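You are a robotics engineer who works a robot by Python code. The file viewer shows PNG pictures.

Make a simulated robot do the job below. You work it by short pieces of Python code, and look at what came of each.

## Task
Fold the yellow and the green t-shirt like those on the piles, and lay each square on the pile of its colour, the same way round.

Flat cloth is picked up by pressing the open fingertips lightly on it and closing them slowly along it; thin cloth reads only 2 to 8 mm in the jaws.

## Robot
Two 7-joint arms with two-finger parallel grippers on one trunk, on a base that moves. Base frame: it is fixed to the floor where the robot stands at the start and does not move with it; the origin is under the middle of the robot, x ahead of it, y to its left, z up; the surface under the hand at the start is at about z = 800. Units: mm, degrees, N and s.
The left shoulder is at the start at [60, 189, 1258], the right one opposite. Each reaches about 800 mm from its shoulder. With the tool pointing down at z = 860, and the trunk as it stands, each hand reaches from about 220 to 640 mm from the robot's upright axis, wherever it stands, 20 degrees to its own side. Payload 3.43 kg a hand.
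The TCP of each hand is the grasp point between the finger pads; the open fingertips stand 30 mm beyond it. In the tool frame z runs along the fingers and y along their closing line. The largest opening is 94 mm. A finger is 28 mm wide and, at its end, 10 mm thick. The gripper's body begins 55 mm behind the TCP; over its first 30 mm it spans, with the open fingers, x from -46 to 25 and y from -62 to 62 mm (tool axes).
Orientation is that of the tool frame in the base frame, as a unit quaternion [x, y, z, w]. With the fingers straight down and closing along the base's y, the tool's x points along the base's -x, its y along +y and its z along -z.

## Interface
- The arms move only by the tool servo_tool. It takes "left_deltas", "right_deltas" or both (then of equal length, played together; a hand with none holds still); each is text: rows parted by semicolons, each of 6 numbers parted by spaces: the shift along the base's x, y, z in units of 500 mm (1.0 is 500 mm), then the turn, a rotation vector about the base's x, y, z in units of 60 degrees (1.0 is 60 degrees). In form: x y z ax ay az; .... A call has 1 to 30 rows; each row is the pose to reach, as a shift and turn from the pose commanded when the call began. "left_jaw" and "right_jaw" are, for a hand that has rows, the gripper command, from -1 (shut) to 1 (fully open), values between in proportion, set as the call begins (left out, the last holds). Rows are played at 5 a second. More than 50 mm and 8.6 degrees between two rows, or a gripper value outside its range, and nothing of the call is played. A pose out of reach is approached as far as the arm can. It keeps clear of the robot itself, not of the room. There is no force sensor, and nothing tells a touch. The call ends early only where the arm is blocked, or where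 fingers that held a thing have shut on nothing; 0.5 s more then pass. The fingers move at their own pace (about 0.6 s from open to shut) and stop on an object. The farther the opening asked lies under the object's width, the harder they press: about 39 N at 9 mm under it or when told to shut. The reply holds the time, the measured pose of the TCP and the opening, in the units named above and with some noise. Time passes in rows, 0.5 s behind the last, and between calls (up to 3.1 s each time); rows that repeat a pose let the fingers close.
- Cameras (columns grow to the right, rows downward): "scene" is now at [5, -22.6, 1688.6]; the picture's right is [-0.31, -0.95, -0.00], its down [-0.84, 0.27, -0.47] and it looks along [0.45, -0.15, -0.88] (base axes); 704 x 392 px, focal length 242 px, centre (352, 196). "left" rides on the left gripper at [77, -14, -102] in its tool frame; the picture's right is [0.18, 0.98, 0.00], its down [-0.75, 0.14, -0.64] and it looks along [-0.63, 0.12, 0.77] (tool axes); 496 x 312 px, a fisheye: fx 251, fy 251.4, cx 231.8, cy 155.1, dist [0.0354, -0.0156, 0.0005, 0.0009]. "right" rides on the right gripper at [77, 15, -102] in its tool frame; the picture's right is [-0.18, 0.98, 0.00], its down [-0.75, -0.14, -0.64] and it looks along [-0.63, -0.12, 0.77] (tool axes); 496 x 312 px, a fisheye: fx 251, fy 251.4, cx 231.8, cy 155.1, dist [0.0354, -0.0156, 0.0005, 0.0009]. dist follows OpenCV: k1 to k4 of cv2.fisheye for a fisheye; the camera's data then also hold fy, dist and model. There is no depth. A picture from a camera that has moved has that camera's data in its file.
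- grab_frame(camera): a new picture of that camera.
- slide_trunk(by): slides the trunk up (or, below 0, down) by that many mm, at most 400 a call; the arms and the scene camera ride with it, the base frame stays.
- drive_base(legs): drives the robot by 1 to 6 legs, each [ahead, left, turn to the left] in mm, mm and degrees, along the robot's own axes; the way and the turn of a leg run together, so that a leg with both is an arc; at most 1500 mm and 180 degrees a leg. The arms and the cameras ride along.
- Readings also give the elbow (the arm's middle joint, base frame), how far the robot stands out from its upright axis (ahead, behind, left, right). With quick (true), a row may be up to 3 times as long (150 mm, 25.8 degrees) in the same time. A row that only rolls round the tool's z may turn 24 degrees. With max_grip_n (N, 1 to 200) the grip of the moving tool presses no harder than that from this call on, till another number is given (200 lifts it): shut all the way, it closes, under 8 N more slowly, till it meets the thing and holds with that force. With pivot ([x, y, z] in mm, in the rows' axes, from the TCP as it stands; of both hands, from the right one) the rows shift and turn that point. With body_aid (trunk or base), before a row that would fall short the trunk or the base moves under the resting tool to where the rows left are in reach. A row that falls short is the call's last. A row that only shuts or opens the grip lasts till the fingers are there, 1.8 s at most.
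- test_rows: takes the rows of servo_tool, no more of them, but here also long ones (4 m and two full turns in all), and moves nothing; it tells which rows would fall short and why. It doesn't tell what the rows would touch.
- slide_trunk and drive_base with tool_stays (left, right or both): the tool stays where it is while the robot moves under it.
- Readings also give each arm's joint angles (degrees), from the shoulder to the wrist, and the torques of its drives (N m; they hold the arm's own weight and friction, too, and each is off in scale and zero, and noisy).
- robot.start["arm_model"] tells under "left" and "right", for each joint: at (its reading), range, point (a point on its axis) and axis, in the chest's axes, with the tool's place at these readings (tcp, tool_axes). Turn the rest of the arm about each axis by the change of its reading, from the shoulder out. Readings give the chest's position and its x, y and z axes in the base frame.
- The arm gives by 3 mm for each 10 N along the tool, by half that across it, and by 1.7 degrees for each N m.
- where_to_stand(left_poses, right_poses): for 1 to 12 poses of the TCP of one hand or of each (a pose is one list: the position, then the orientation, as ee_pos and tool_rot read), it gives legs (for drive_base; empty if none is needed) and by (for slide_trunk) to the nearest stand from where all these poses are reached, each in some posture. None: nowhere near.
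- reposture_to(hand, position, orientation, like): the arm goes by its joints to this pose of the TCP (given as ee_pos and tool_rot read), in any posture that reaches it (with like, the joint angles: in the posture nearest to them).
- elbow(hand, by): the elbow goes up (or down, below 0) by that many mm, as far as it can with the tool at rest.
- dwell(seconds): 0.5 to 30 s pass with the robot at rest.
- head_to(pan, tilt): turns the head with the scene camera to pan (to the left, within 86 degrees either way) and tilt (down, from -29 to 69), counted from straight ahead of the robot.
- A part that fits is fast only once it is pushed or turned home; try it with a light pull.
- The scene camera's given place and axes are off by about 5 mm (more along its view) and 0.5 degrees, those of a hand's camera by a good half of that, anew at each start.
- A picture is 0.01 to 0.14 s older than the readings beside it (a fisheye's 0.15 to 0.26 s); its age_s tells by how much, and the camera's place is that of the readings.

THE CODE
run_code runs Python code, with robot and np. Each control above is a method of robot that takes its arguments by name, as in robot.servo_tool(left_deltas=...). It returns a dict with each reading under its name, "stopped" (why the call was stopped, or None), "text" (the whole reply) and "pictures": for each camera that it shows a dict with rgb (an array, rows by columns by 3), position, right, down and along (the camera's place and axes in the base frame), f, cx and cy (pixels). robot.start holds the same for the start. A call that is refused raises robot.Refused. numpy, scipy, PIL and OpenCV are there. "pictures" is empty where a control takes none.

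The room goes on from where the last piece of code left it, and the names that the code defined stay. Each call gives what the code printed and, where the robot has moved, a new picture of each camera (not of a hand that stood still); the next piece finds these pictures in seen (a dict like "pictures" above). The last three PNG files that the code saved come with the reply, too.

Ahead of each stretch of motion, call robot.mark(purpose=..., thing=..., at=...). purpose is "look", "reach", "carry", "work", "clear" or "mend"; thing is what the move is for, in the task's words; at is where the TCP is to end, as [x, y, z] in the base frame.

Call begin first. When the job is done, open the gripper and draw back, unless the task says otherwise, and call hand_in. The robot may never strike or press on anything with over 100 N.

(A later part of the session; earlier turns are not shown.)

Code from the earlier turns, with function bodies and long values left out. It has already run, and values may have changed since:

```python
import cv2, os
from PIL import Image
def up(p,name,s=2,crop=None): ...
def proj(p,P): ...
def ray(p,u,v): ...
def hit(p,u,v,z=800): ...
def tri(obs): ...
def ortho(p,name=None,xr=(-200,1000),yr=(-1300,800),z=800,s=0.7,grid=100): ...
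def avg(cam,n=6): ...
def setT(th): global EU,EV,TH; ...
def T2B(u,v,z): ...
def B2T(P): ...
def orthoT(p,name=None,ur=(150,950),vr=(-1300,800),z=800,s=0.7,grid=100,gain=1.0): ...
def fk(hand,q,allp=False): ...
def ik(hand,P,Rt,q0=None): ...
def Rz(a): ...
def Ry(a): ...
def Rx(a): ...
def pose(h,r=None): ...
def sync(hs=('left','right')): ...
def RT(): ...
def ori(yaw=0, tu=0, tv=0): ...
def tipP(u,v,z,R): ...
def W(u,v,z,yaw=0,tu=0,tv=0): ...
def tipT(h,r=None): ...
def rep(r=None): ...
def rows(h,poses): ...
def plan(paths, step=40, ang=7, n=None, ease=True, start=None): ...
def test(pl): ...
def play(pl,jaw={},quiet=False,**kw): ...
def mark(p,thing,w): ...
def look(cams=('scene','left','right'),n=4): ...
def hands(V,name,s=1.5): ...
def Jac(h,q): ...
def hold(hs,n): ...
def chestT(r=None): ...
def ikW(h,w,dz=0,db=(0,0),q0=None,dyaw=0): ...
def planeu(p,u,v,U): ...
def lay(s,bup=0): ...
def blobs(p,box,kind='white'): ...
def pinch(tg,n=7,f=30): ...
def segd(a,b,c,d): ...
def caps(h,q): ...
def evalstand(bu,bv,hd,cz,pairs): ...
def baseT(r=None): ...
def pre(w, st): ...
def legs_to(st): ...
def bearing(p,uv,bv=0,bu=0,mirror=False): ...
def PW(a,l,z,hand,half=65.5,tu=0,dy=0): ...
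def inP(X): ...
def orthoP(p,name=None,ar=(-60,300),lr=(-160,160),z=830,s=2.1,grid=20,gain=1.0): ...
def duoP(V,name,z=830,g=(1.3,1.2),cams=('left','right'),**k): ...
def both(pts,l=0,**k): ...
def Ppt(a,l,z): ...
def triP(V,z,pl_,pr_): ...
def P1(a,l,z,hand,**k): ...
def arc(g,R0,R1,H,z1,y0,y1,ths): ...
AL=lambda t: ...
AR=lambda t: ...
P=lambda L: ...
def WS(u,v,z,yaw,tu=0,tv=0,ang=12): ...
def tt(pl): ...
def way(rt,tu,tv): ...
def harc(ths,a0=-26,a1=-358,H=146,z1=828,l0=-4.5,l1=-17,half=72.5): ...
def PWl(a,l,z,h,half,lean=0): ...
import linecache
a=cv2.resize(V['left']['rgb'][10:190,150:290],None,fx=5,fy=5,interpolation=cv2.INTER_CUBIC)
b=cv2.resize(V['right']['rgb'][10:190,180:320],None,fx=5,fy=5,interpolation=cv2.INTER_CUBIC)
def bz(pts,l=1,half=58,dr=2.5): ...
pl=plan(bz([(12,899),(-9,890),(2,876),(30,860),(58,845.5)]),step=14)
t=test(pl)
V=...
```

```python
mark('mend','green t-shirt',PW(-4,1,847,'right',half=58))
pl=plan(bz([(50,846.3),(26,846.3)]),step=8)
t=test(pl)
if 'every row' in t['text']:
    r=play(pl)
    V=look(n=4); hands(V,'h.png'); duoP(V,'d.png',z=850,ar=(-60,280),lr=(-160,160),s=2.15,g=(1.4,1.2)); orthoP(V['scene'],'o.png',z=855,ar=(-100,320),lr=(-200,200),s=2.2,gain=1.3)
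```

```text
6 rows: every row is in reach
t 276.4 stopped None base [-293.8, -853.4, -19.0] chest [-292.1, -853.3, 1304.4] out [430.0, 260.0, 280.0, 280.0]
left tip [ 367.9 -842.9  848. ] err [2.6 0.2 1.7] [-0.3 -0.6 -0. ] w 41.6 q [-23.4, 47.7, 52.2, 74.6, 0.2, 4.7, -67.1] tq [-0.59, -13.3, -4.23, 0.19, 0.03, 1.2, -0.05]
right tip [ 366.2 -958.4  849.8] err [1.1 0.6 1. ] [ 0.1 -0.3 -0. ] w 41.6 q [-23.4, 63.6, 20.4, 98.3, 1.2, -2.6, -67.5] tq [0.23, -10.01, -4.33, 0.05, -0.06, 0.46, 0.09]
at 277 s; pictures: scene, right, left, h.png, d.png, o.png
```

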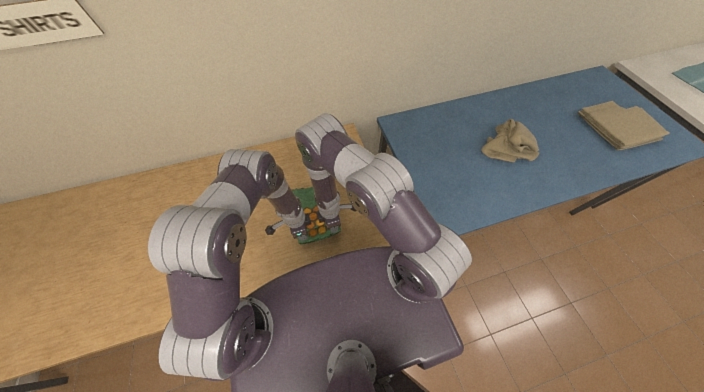

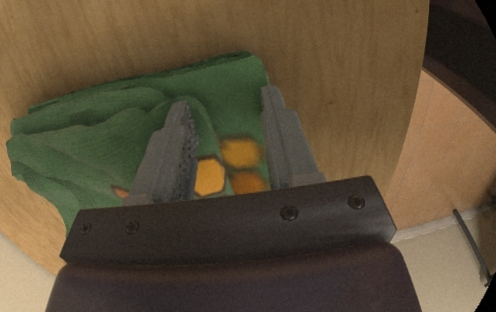

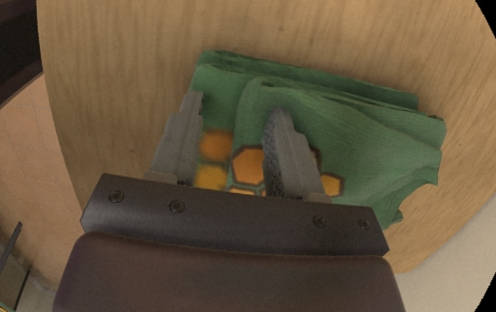

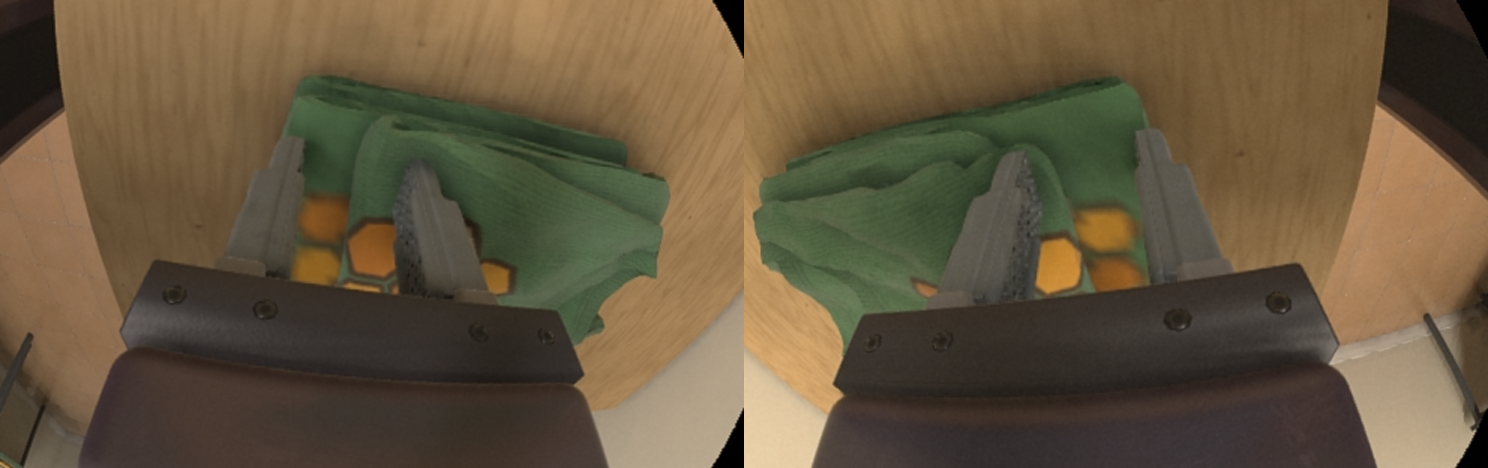

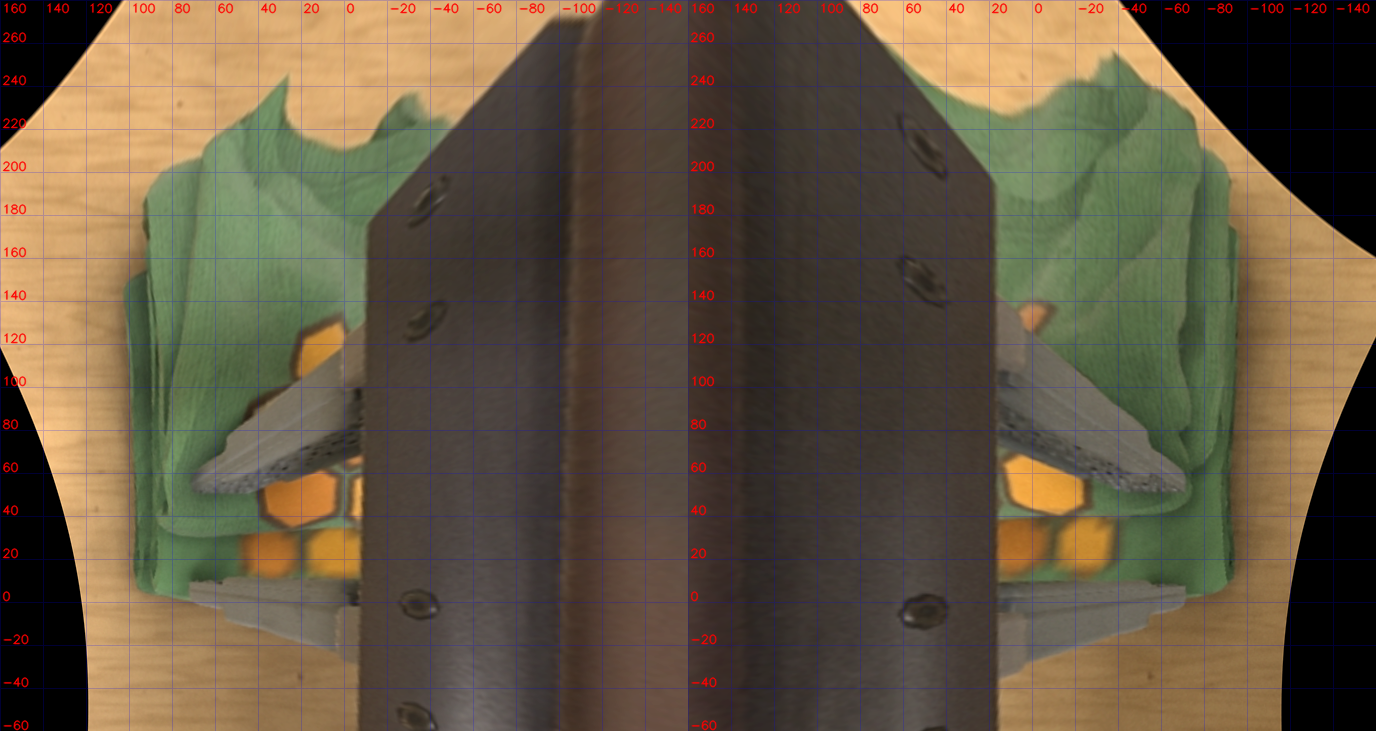

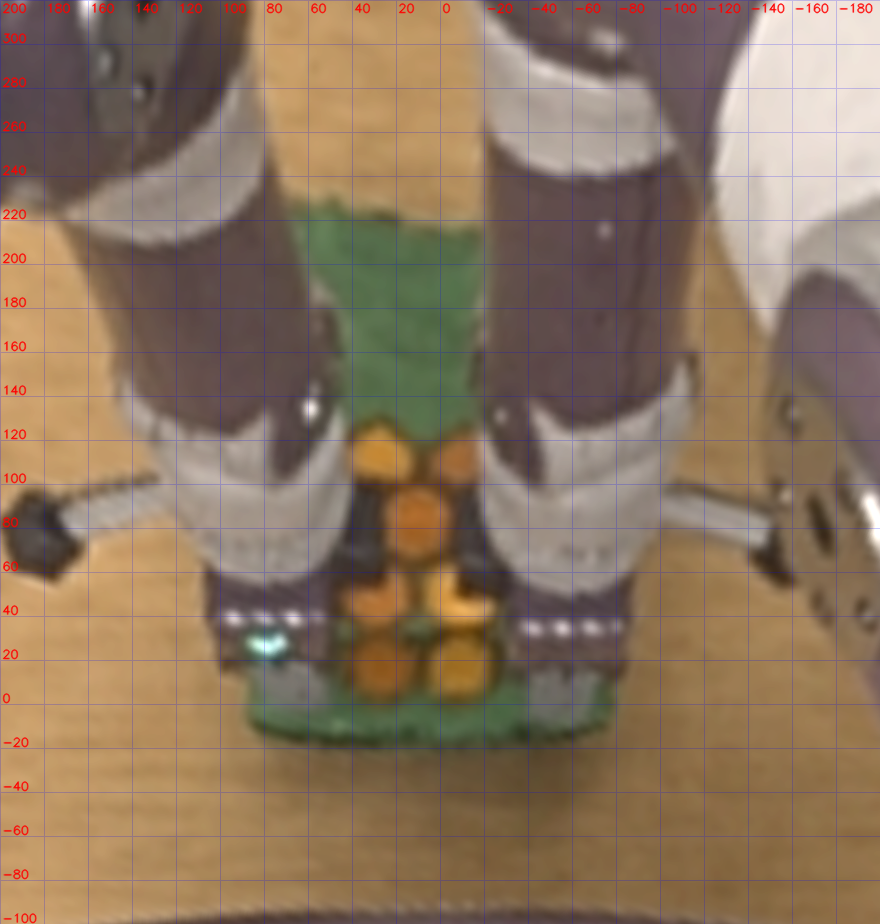

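```python
def bt(pts,l=1,half=58,dr=2.2): return {h:[PW(a,l,z+(dr if h=='right' else 0),h,half=half,tu=tu) for a,z,tu in pts] for h in ('left','right')}
pl=plan(bt([(31,850.5,1),(48,849.5,5),(62,848,8),(64,843.5,8)]),step=7)
t=test(pl)
if 'every row' in t['text']:
    r=play(pl)
    V=look(n=4); hands(V,'h.png'); duoP(V,'d.png',z=850,ar=(-60,280),lr=(-160,160),s=2.15,g=(1.4,1.2)); orthoP(V['scene'],'o.png',z=855,ar=(-100,320),lr=(-200,200),s=2.2,gain=1.3)
```

```text
8 rows: every row is in reach
t 281.7 stopped None base [-293.8, -853.4, -19.0] chest [-293.6, -852.8, 1304.6] out [440.0, 260.0, 270.0, 280.0]
left tip [ 401.8 -842.2  845.7] err [-1.1  1.   2.2] [-0.3  0.2 -0.2] w 41.0 q [-22.9, 40.6, 70.9, 55.3, -25.6, 6.4, -42.2] tq [-0.06, -16.07, -8.02, -3.18, -0.31, -0.51, 0.02]
right tip [ 402.  -958.4  846.9] err [-0.9  0.6  1.2] [-0.1  0.2  0. ] w 41.3 q [-23.1, 67.6, 14.7, 99.7, 19.1, -9.9, -85.7] tq [0.38, -11.31, -5.81, -1.47, 0.07, -0.21, -0.01]
at 282 s; pictures: scene, right, left, h.png, d.png, o.png
```

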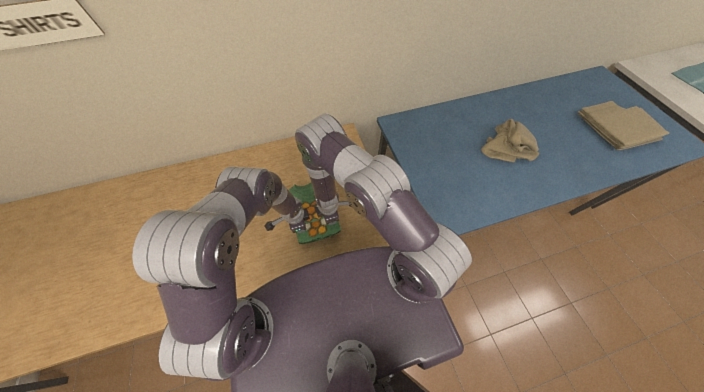

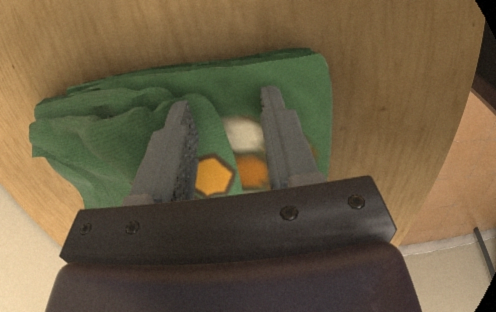

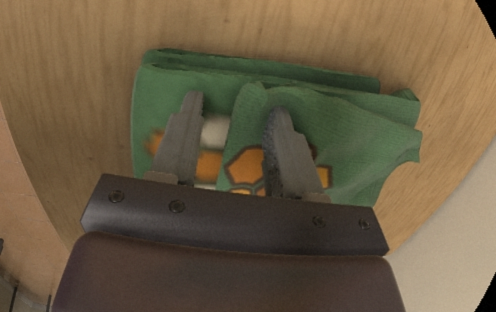

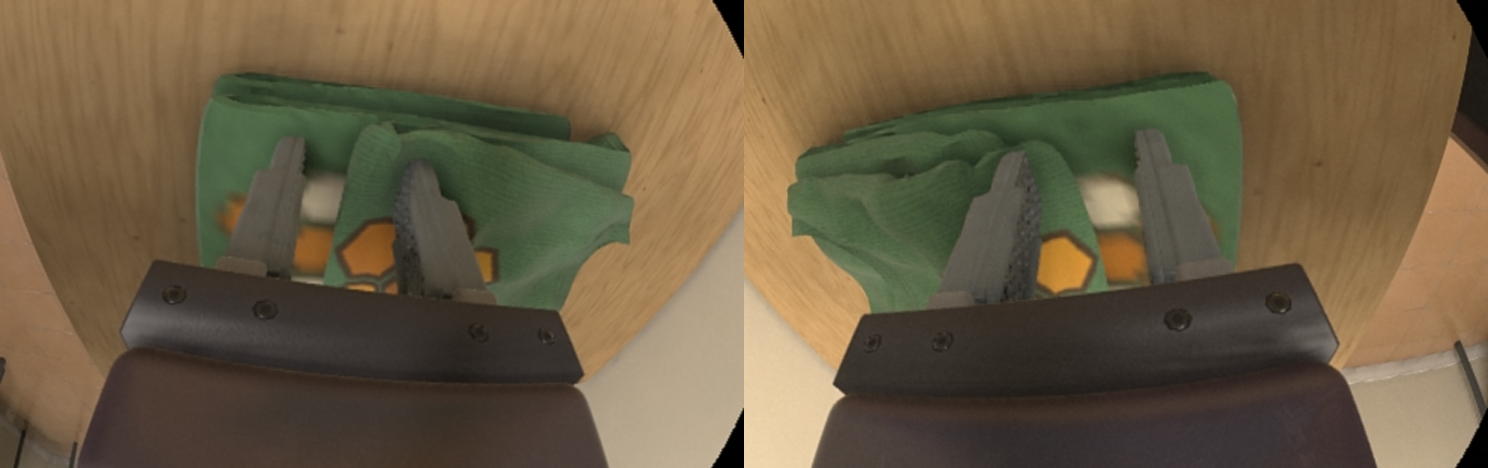

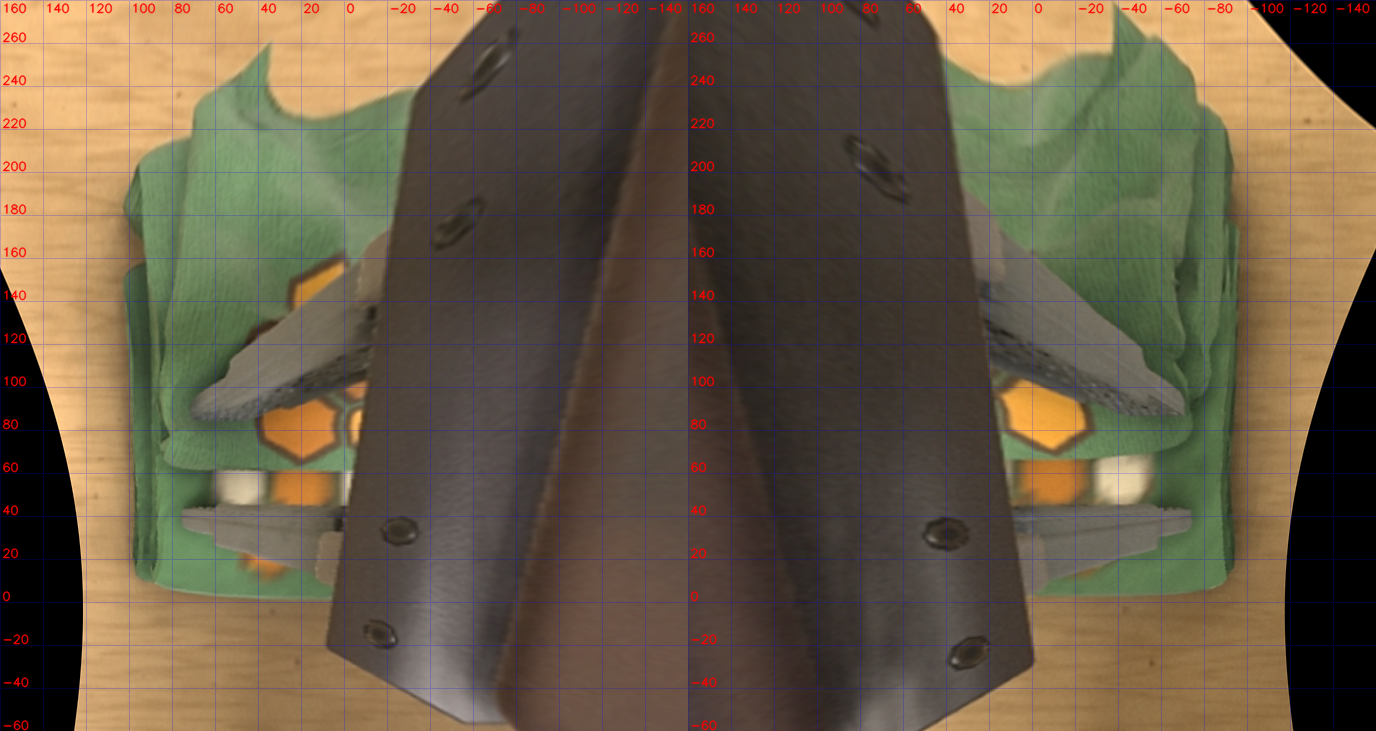

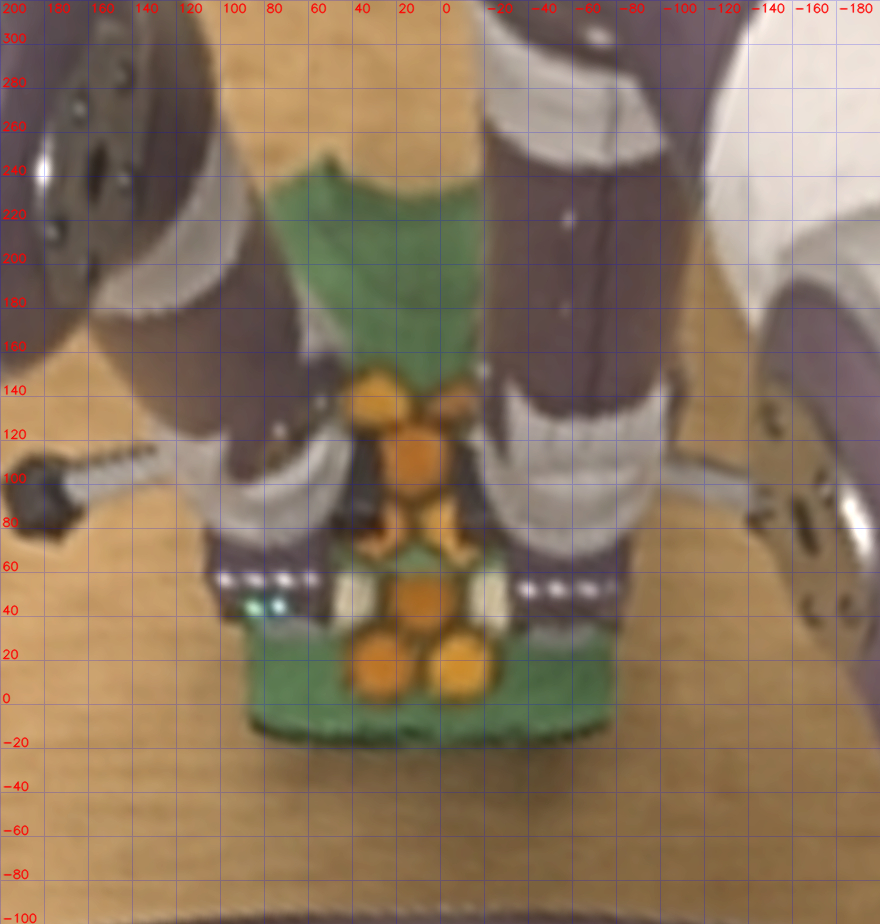

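```python
def b2(L,R): return {'left':[PW(a,1,z,'left',half=58,tu=tu) for a,z,tu in L],'right':[PW(a,1,z,'right',half=58,tu=tu) for a,z,tu in R]}
pl=plan(b2([(63,858,7),(69,868,6),(75,860,6),(75,843,6)],[(63,860,7),(72,870,6),(80,862,6),(80,844.5,6)]),step=11)
t=test(pl)
if 'every row' in t['text']:
    r=play(pl)
    V=look(['left','right'],n=3); duoP(V,'d0.png',z=850,ar=(-20,180),lr=(-120,120),s=2.9,g=(1.4,1.2))
```

```text
7 rows: every row is in reach
t 286.8 stopped None base [-293.8, -853.4, -19.0] chest [-294.6, -852.5, 1304.7] out [450.0, 260.0, 270.0, 270.0]
left tip [ 414.6 -842.8  846.1] err [0.4 0.4 3.1] [-0.3 -0.4  0.2] w 41.3 q [-21.7, 46.9, 59.0, 61.7, -17.6, 6.6, -50.9] tq [-0.07, -13.7, -5.97, -1.45, 0.0, 0.45, -0.04]
right tip [ 419.7 -958.3  848.6] err [0.4 0.7 4.1] [-0.  -0.6 -0. ] w 41.3 q [-21.6, 71.5, 7.5, 99.4, 28.4, -5.1, -96.5] tq [0.74, -9.08, -3.71, -1.3, -0.04, 0.06, 0.04]
at 287 s; pictures: scene, right, left, d0.png
```

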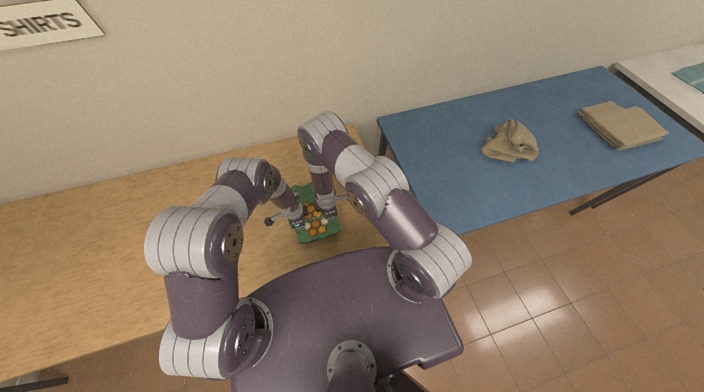

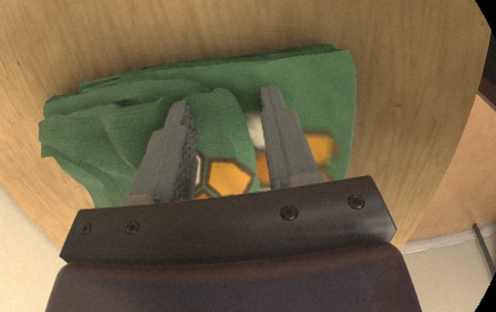

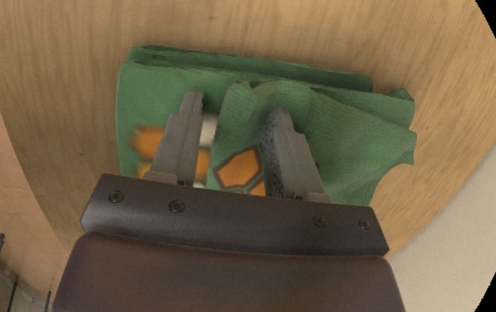

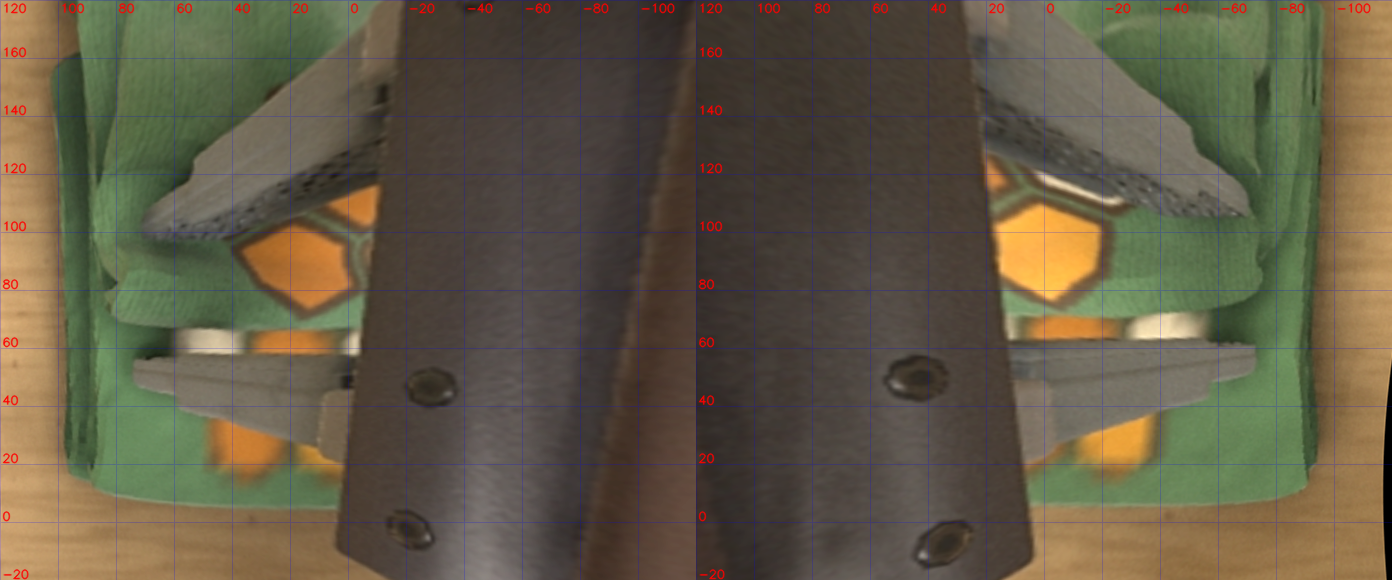

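```python
ds=(1,3,6,9,11,12,12)
pl=b2([(75+d,843.5+d*0.2,6) for d in ds],[(80+d,845.5+d*0.2,6) for d in ds])
r=play(pl,jaw={'left':0,'right':0},max_grip_n=20)
V=look(n=3); hands(V,'h.png'); duoP(V,'d0.png',z=850,ar=(-20,180),lr=(-120,120),s=2.9,g=(1.4,1.2))
```

```text
t 289.4 stopped None base [-293.8, -853.4, -19.0] chest [-294.4, -852.6, 1304.3] out [460.0, 260.0, 270.0, 270.0]
left tip [ 425.2 -842.9  847.6] err [-0.7  0.2  1.7] [-0.1  0.1  0.2] w 7.8 q [-21.2, 49.2, 54.6, 62.6, -14.4, 8.2, -54.8] tq [0.22, -16.38, -8.03, -2.36, -0.13, -0.45, -0.01]
right tip [ 430.2 -958.2  850.8] err [-0.9  0.7  2.9] [ 0.1 -0.1 -0. ] w 3.8 q [-20.8, 76.4, -2.6, 102.9, 40.4, -3.2, -109.4] tq [0.82, -11.66, -5.19, -2.27, -0.02, -0.44, 0.07]
at 289 s; pictures: scene, right, left, h.png, d0.png
```

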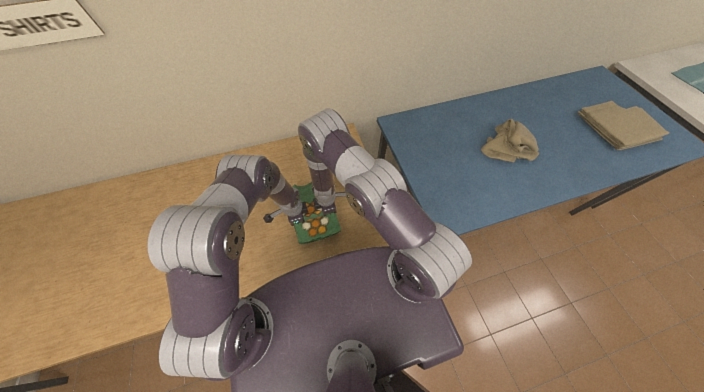

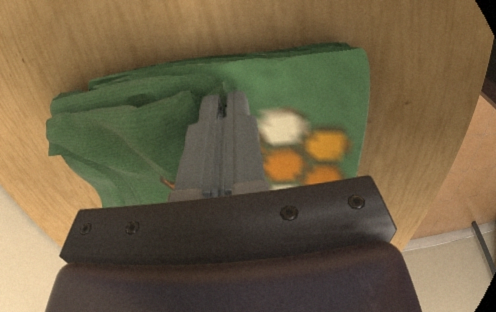

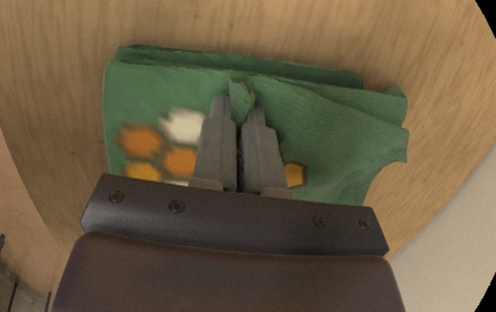

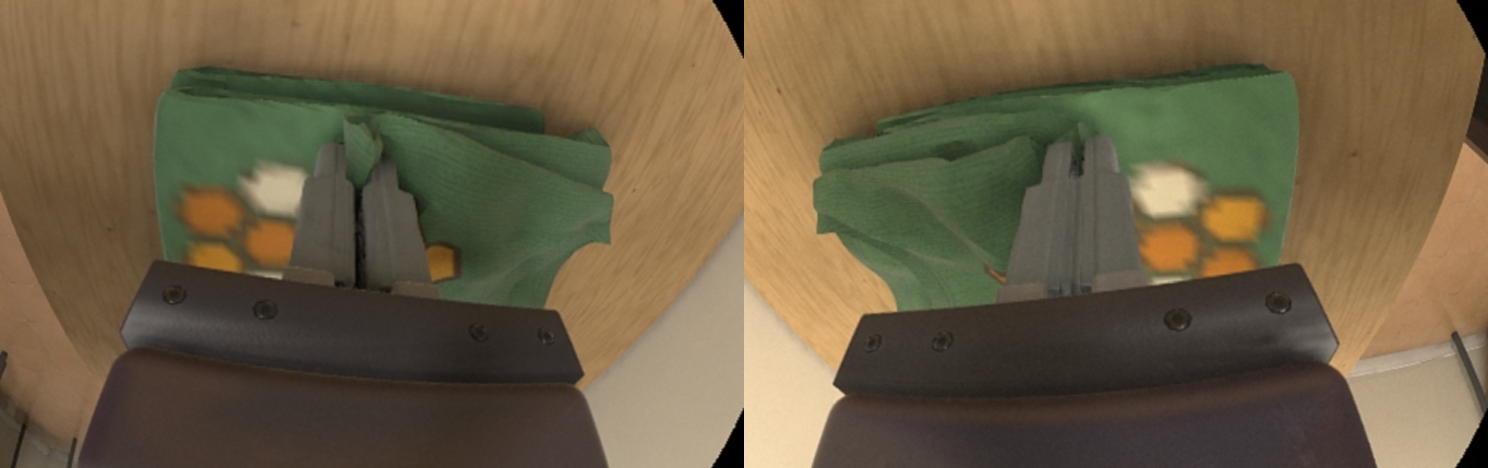

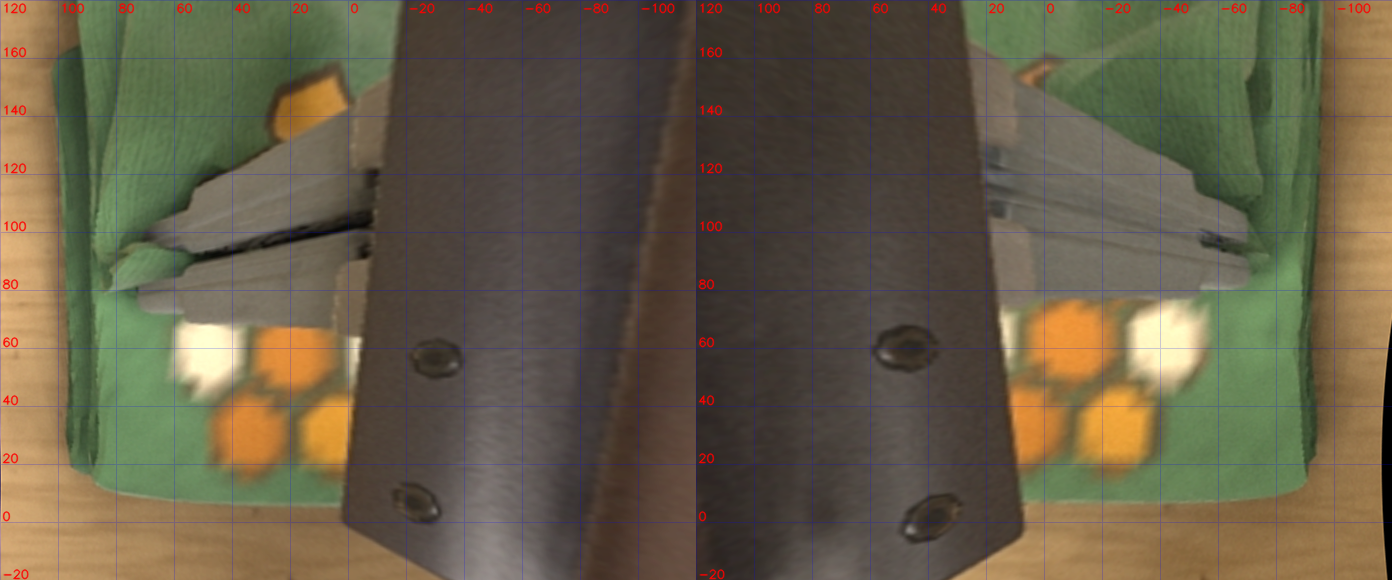

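```python
mark('mend','green t-shirt',PW(12,0,854,'right',half=58))
pl=plan(b2([(85,853,5),(62,856,4),(38,856,3)],[(89,855.5,5),(64,858.5,4),(38,858.5,3)]),step=10)
t=test(pl)
if 'every row' in t['text']:
    r=play(pl)
    V=look(n=4); hands(V,'h.png'); duoP(V,'d.png',z=850,ar=(-60,280),lr=(-160,160),s=2.15,g=(1.4,1.2)); orthoP(V['scene'],'o.png',z=855,ar=(-100,320),lr=(-200,200),s=2.2,gain=1.3)
```

```text
8 rows: every row is in reach
t 291.5 stopped None base [-293.8, -853.4, -19.0] chest [-291.7, -853.2, 1304.4] out [430.0, 260.0, 280.0, 280.0]
left tip [ 377.3 -842.3  855.8] err [ 0.3  0.9 -0.2] [-0.4  0.1  0.1] w 7.3 q [-23.3, 43.6, 57.3, 71.7, -10.9, 4.5, -56.0] tq [-0.2, -17.96, -7.37, -1.42, -0.25, 0.12, 0.01]
right tip [ 377.  -958.5  858.2] err [-0.1  0.5 -0.3] [-0.  -0.2  0.1] w 3.5 q [-23.6, 59.2, 25.8, 96.3, 17.1, -4.6, -83.2] tq [0.6, -11.49, -5.23, -0.2, -0.01, 0.21, 0.02]
at 292 s; pictures: scene, right, left, h.png, d.png, o.png
```

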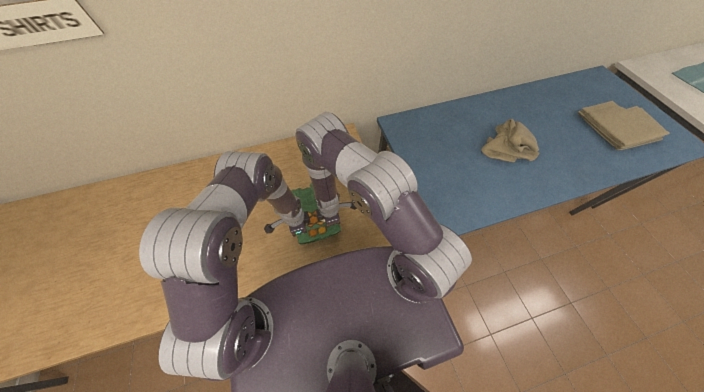

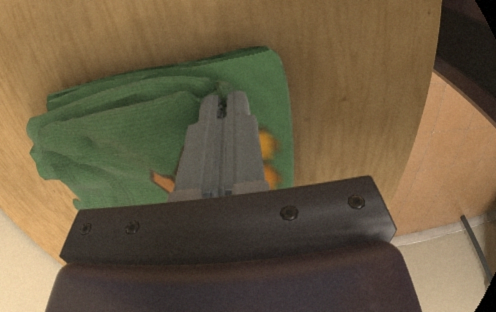

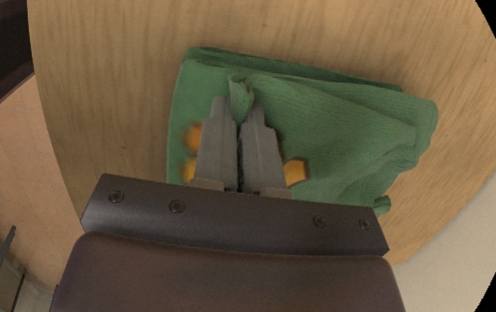

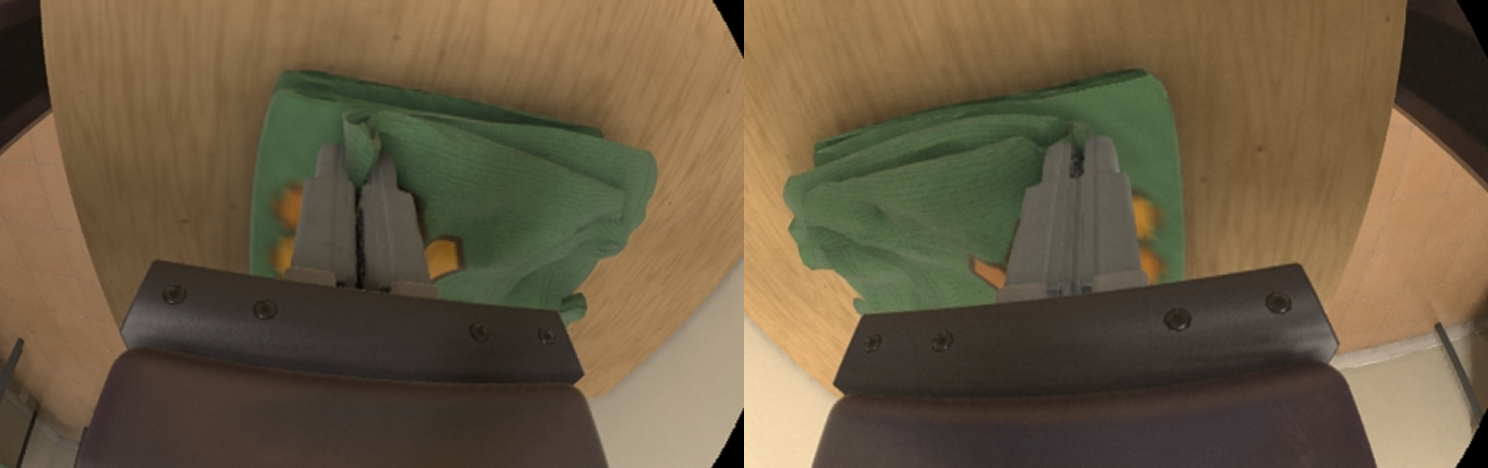

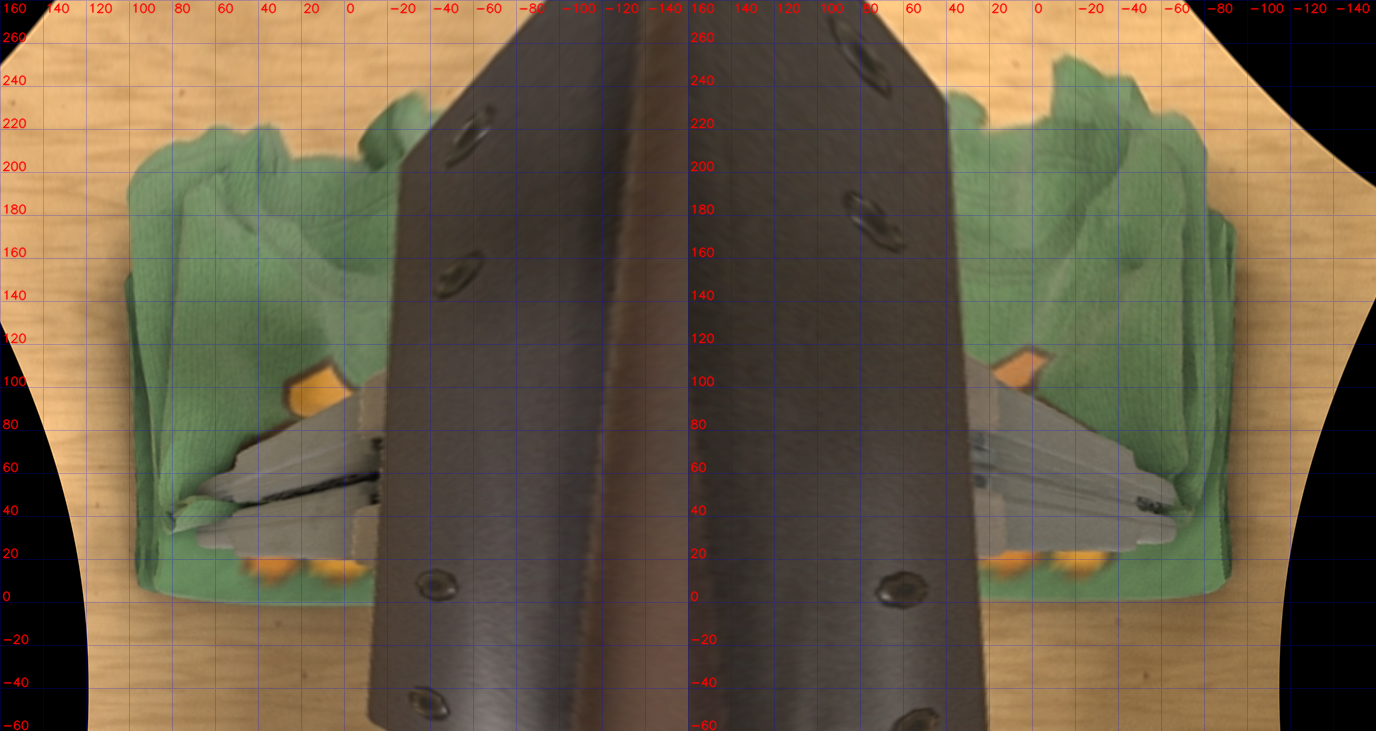

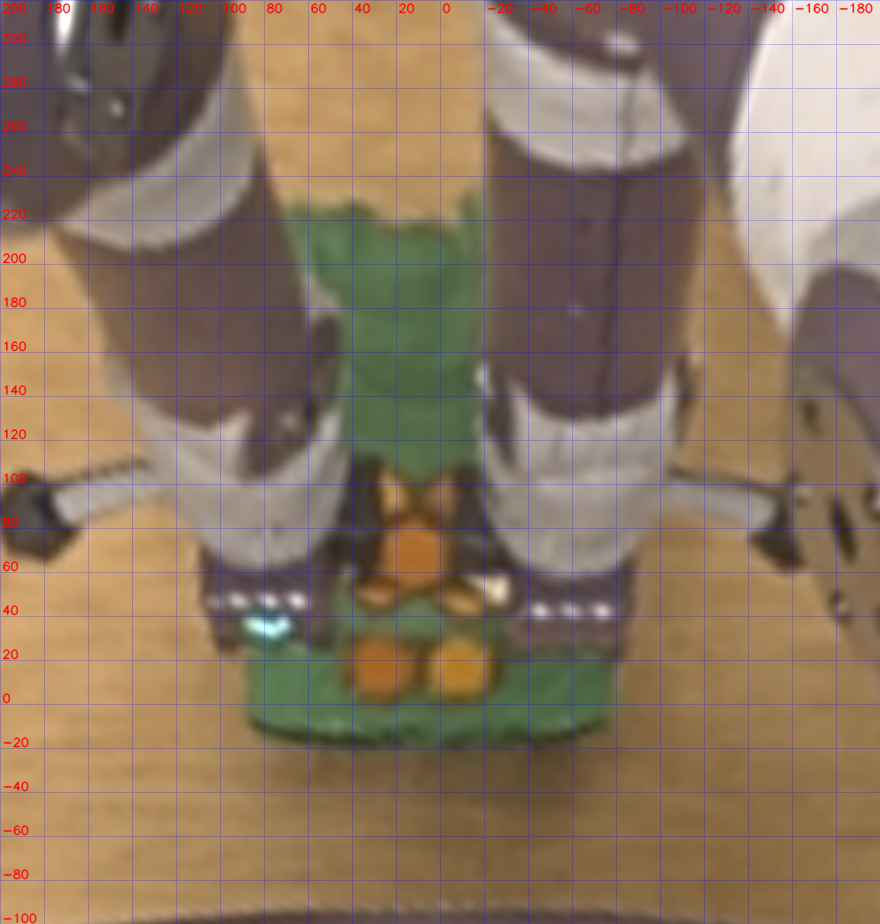

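```python
def b3(L,R,l=1): return {'left':[PW(a,l,z,'left',half=58,tu=tu) for a,z,tu in L],'right':[PW(a,l,z,'right',half=58,tu=tu) for a,z,tu in R]}
pl=plan(b3([(11,853,1)],[(9,855.5,1)],l=-2),step=8)
t=test(pl)
if 'every row' in t['text']:
    r=play(pl)
    V=look(n=4); hands(V,'h.png'); duoP(V,'d.png',z=848,ar=(-60,280),lr=(-160,160),s=2.15,g=(1.4,1.2)); orthoP(V['scene'],'o.png',z=850,ar=(-100,320),lr=(-200,200),s=2.2,gain=1.3)
```

```text
6 rows: every row is in reach
t 294.2 stopped None base [-293.8, -853.5, -19.0] chest [-291.9, -853.1, 1304.4] out [410.0, 260.0, 280.0, 280.0]
left tip [ 350.3 -845.4  852.9] err [ 0.3  0.7 -0.1] [-0.2 -0.1  0.2] w 7.3 q [-25.3, 43.6, 56.9, 75.7, -8.0, 2.7, -56.8] tq [-0.61, -17.0, -6.83, -1.23, -0.15, 0.48, -0.02]
right tip [ 348.3 -961.   855.6] err [0.1 0.8 0.1] [ 0.2 -0.4 -0. ] w 3.5 q [-24.6, 54.2, 35.5, 93.9, 5.2, -5.0, -70.3] tq [0.44, -10.45, -4.61, 0.16, 0.04, 0.39, -0.02]
at 294 s; pictures: scene, right, left, h.png, d.png, o.png
```

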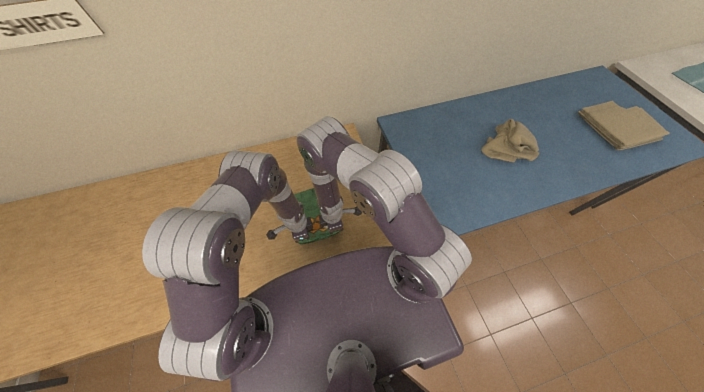

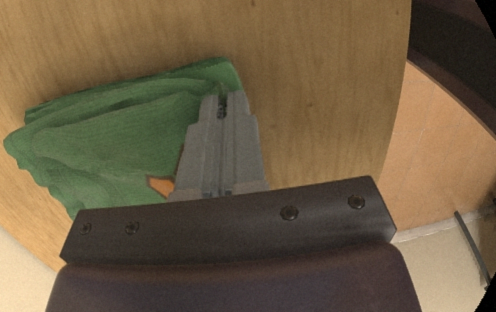

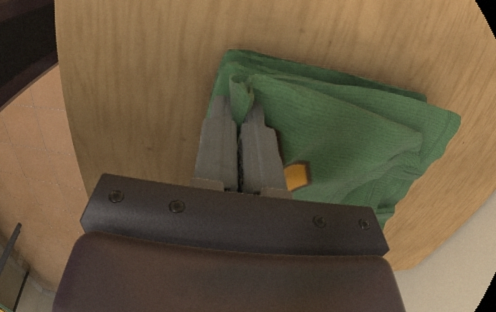

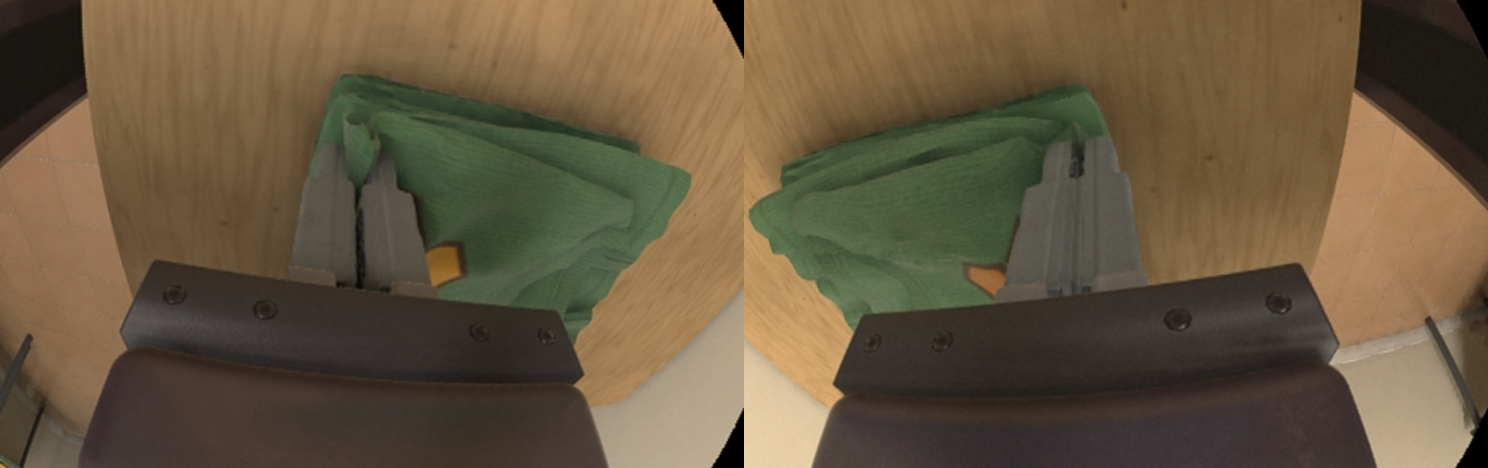

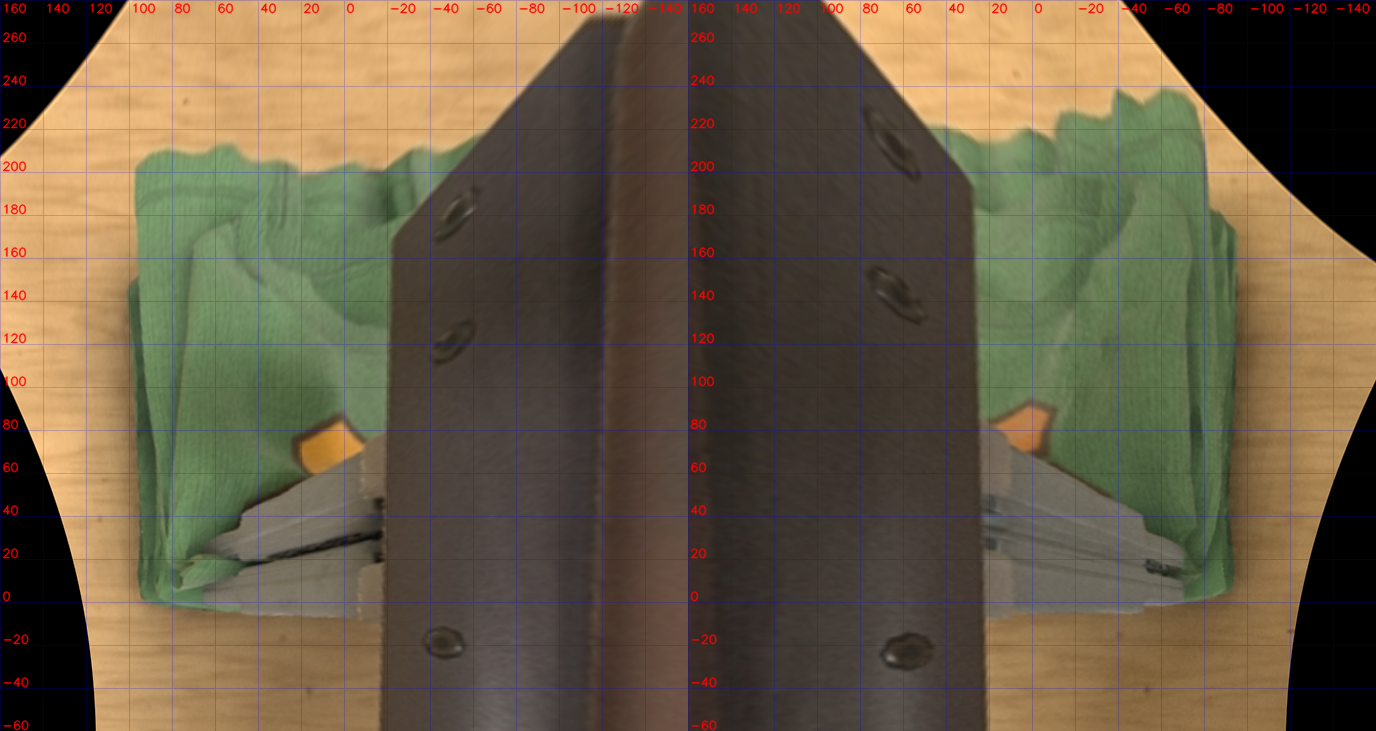

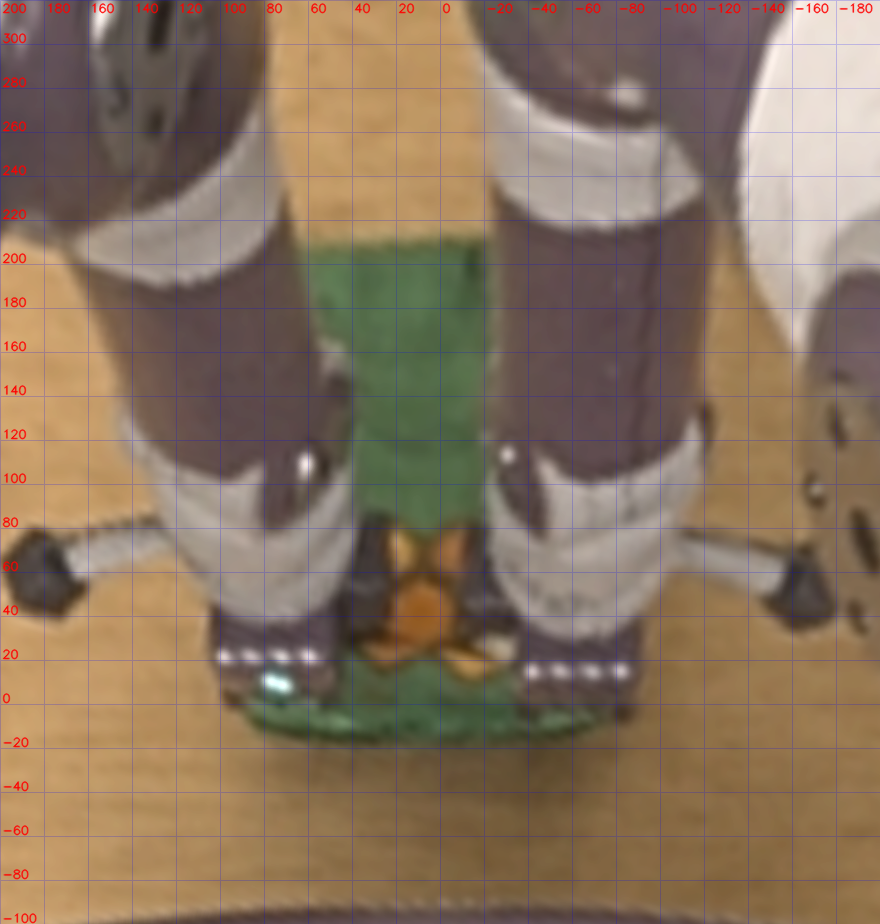

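```python
pl=plan(b3([(8,852,0)],[(-5,854.5,0)],l=-2),step=6); t=test(pl)
if 'every row' in t['text']:
    r=play(pl,quiet=True)
    mark('reach','green t-shirt',PW(165,0,862,'right',half=60))
    pl=plan({'left':[PW(a,-2,z,'left',half=58) for a,z in ((0,853),(-8,858),(-8,892),(60,930),(160,925))],
             'right':[PW(a,-2,z,'right',half=58) for a,z in ((-12,855),(-18,860),(-14,894),(60,930),(160,925))]},step=26)
    t=test(pl)
    if 'every row' in t['text']:
        r=play(pl,jaw={'left':38,'right':38},max_grip_n=200)
        V=look(n=4); hands(V,'h.png'); duoP(V,'d.png',z=855,ar=(-60,280),lr=(-160,160),s=2.15,g=(1.4,1.2)); orthoP(V['scene'],'o.png',z=855,ar=(-100,320),lr=(-200,200),s=2.2,gain=1.3)
```

```text
4 rows: every row is in reach
11 rows: every row is in reach
t 300.5 stopped None base [-293.8, -853.4, -19.0] chest [-291.2, -853.6, 1305.0] out [550.0, 260.0, 270.0, 270.0]
left tip [ 499.2 -845.6  924.6] err [ 0.2  0.5 -0.4] [-0.1  0.1  0.1] w 38.1 q [-17.2, 50.3, 40.0, 57.4, 0.2, 32.2, -73.2] tq [-0.55, -22.41, -10.44, -3.32, -0.23, -0.03, 0.01]
right tip [ 499.  -962.1  924.6] err [ 0.1 -0.1 -0.4] [ 0.1  0.1 -0. ] w 37.5 q [-16.3, 60.8, 15.0, 78.0, -0.1, 26.2, -73.3] tq [0.16, -14.3, -7.56, -3.06, -0.08, 0.02, 0.08]
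at 300 s; pictures: scene, right, left, h.png, d.png, o.png
```

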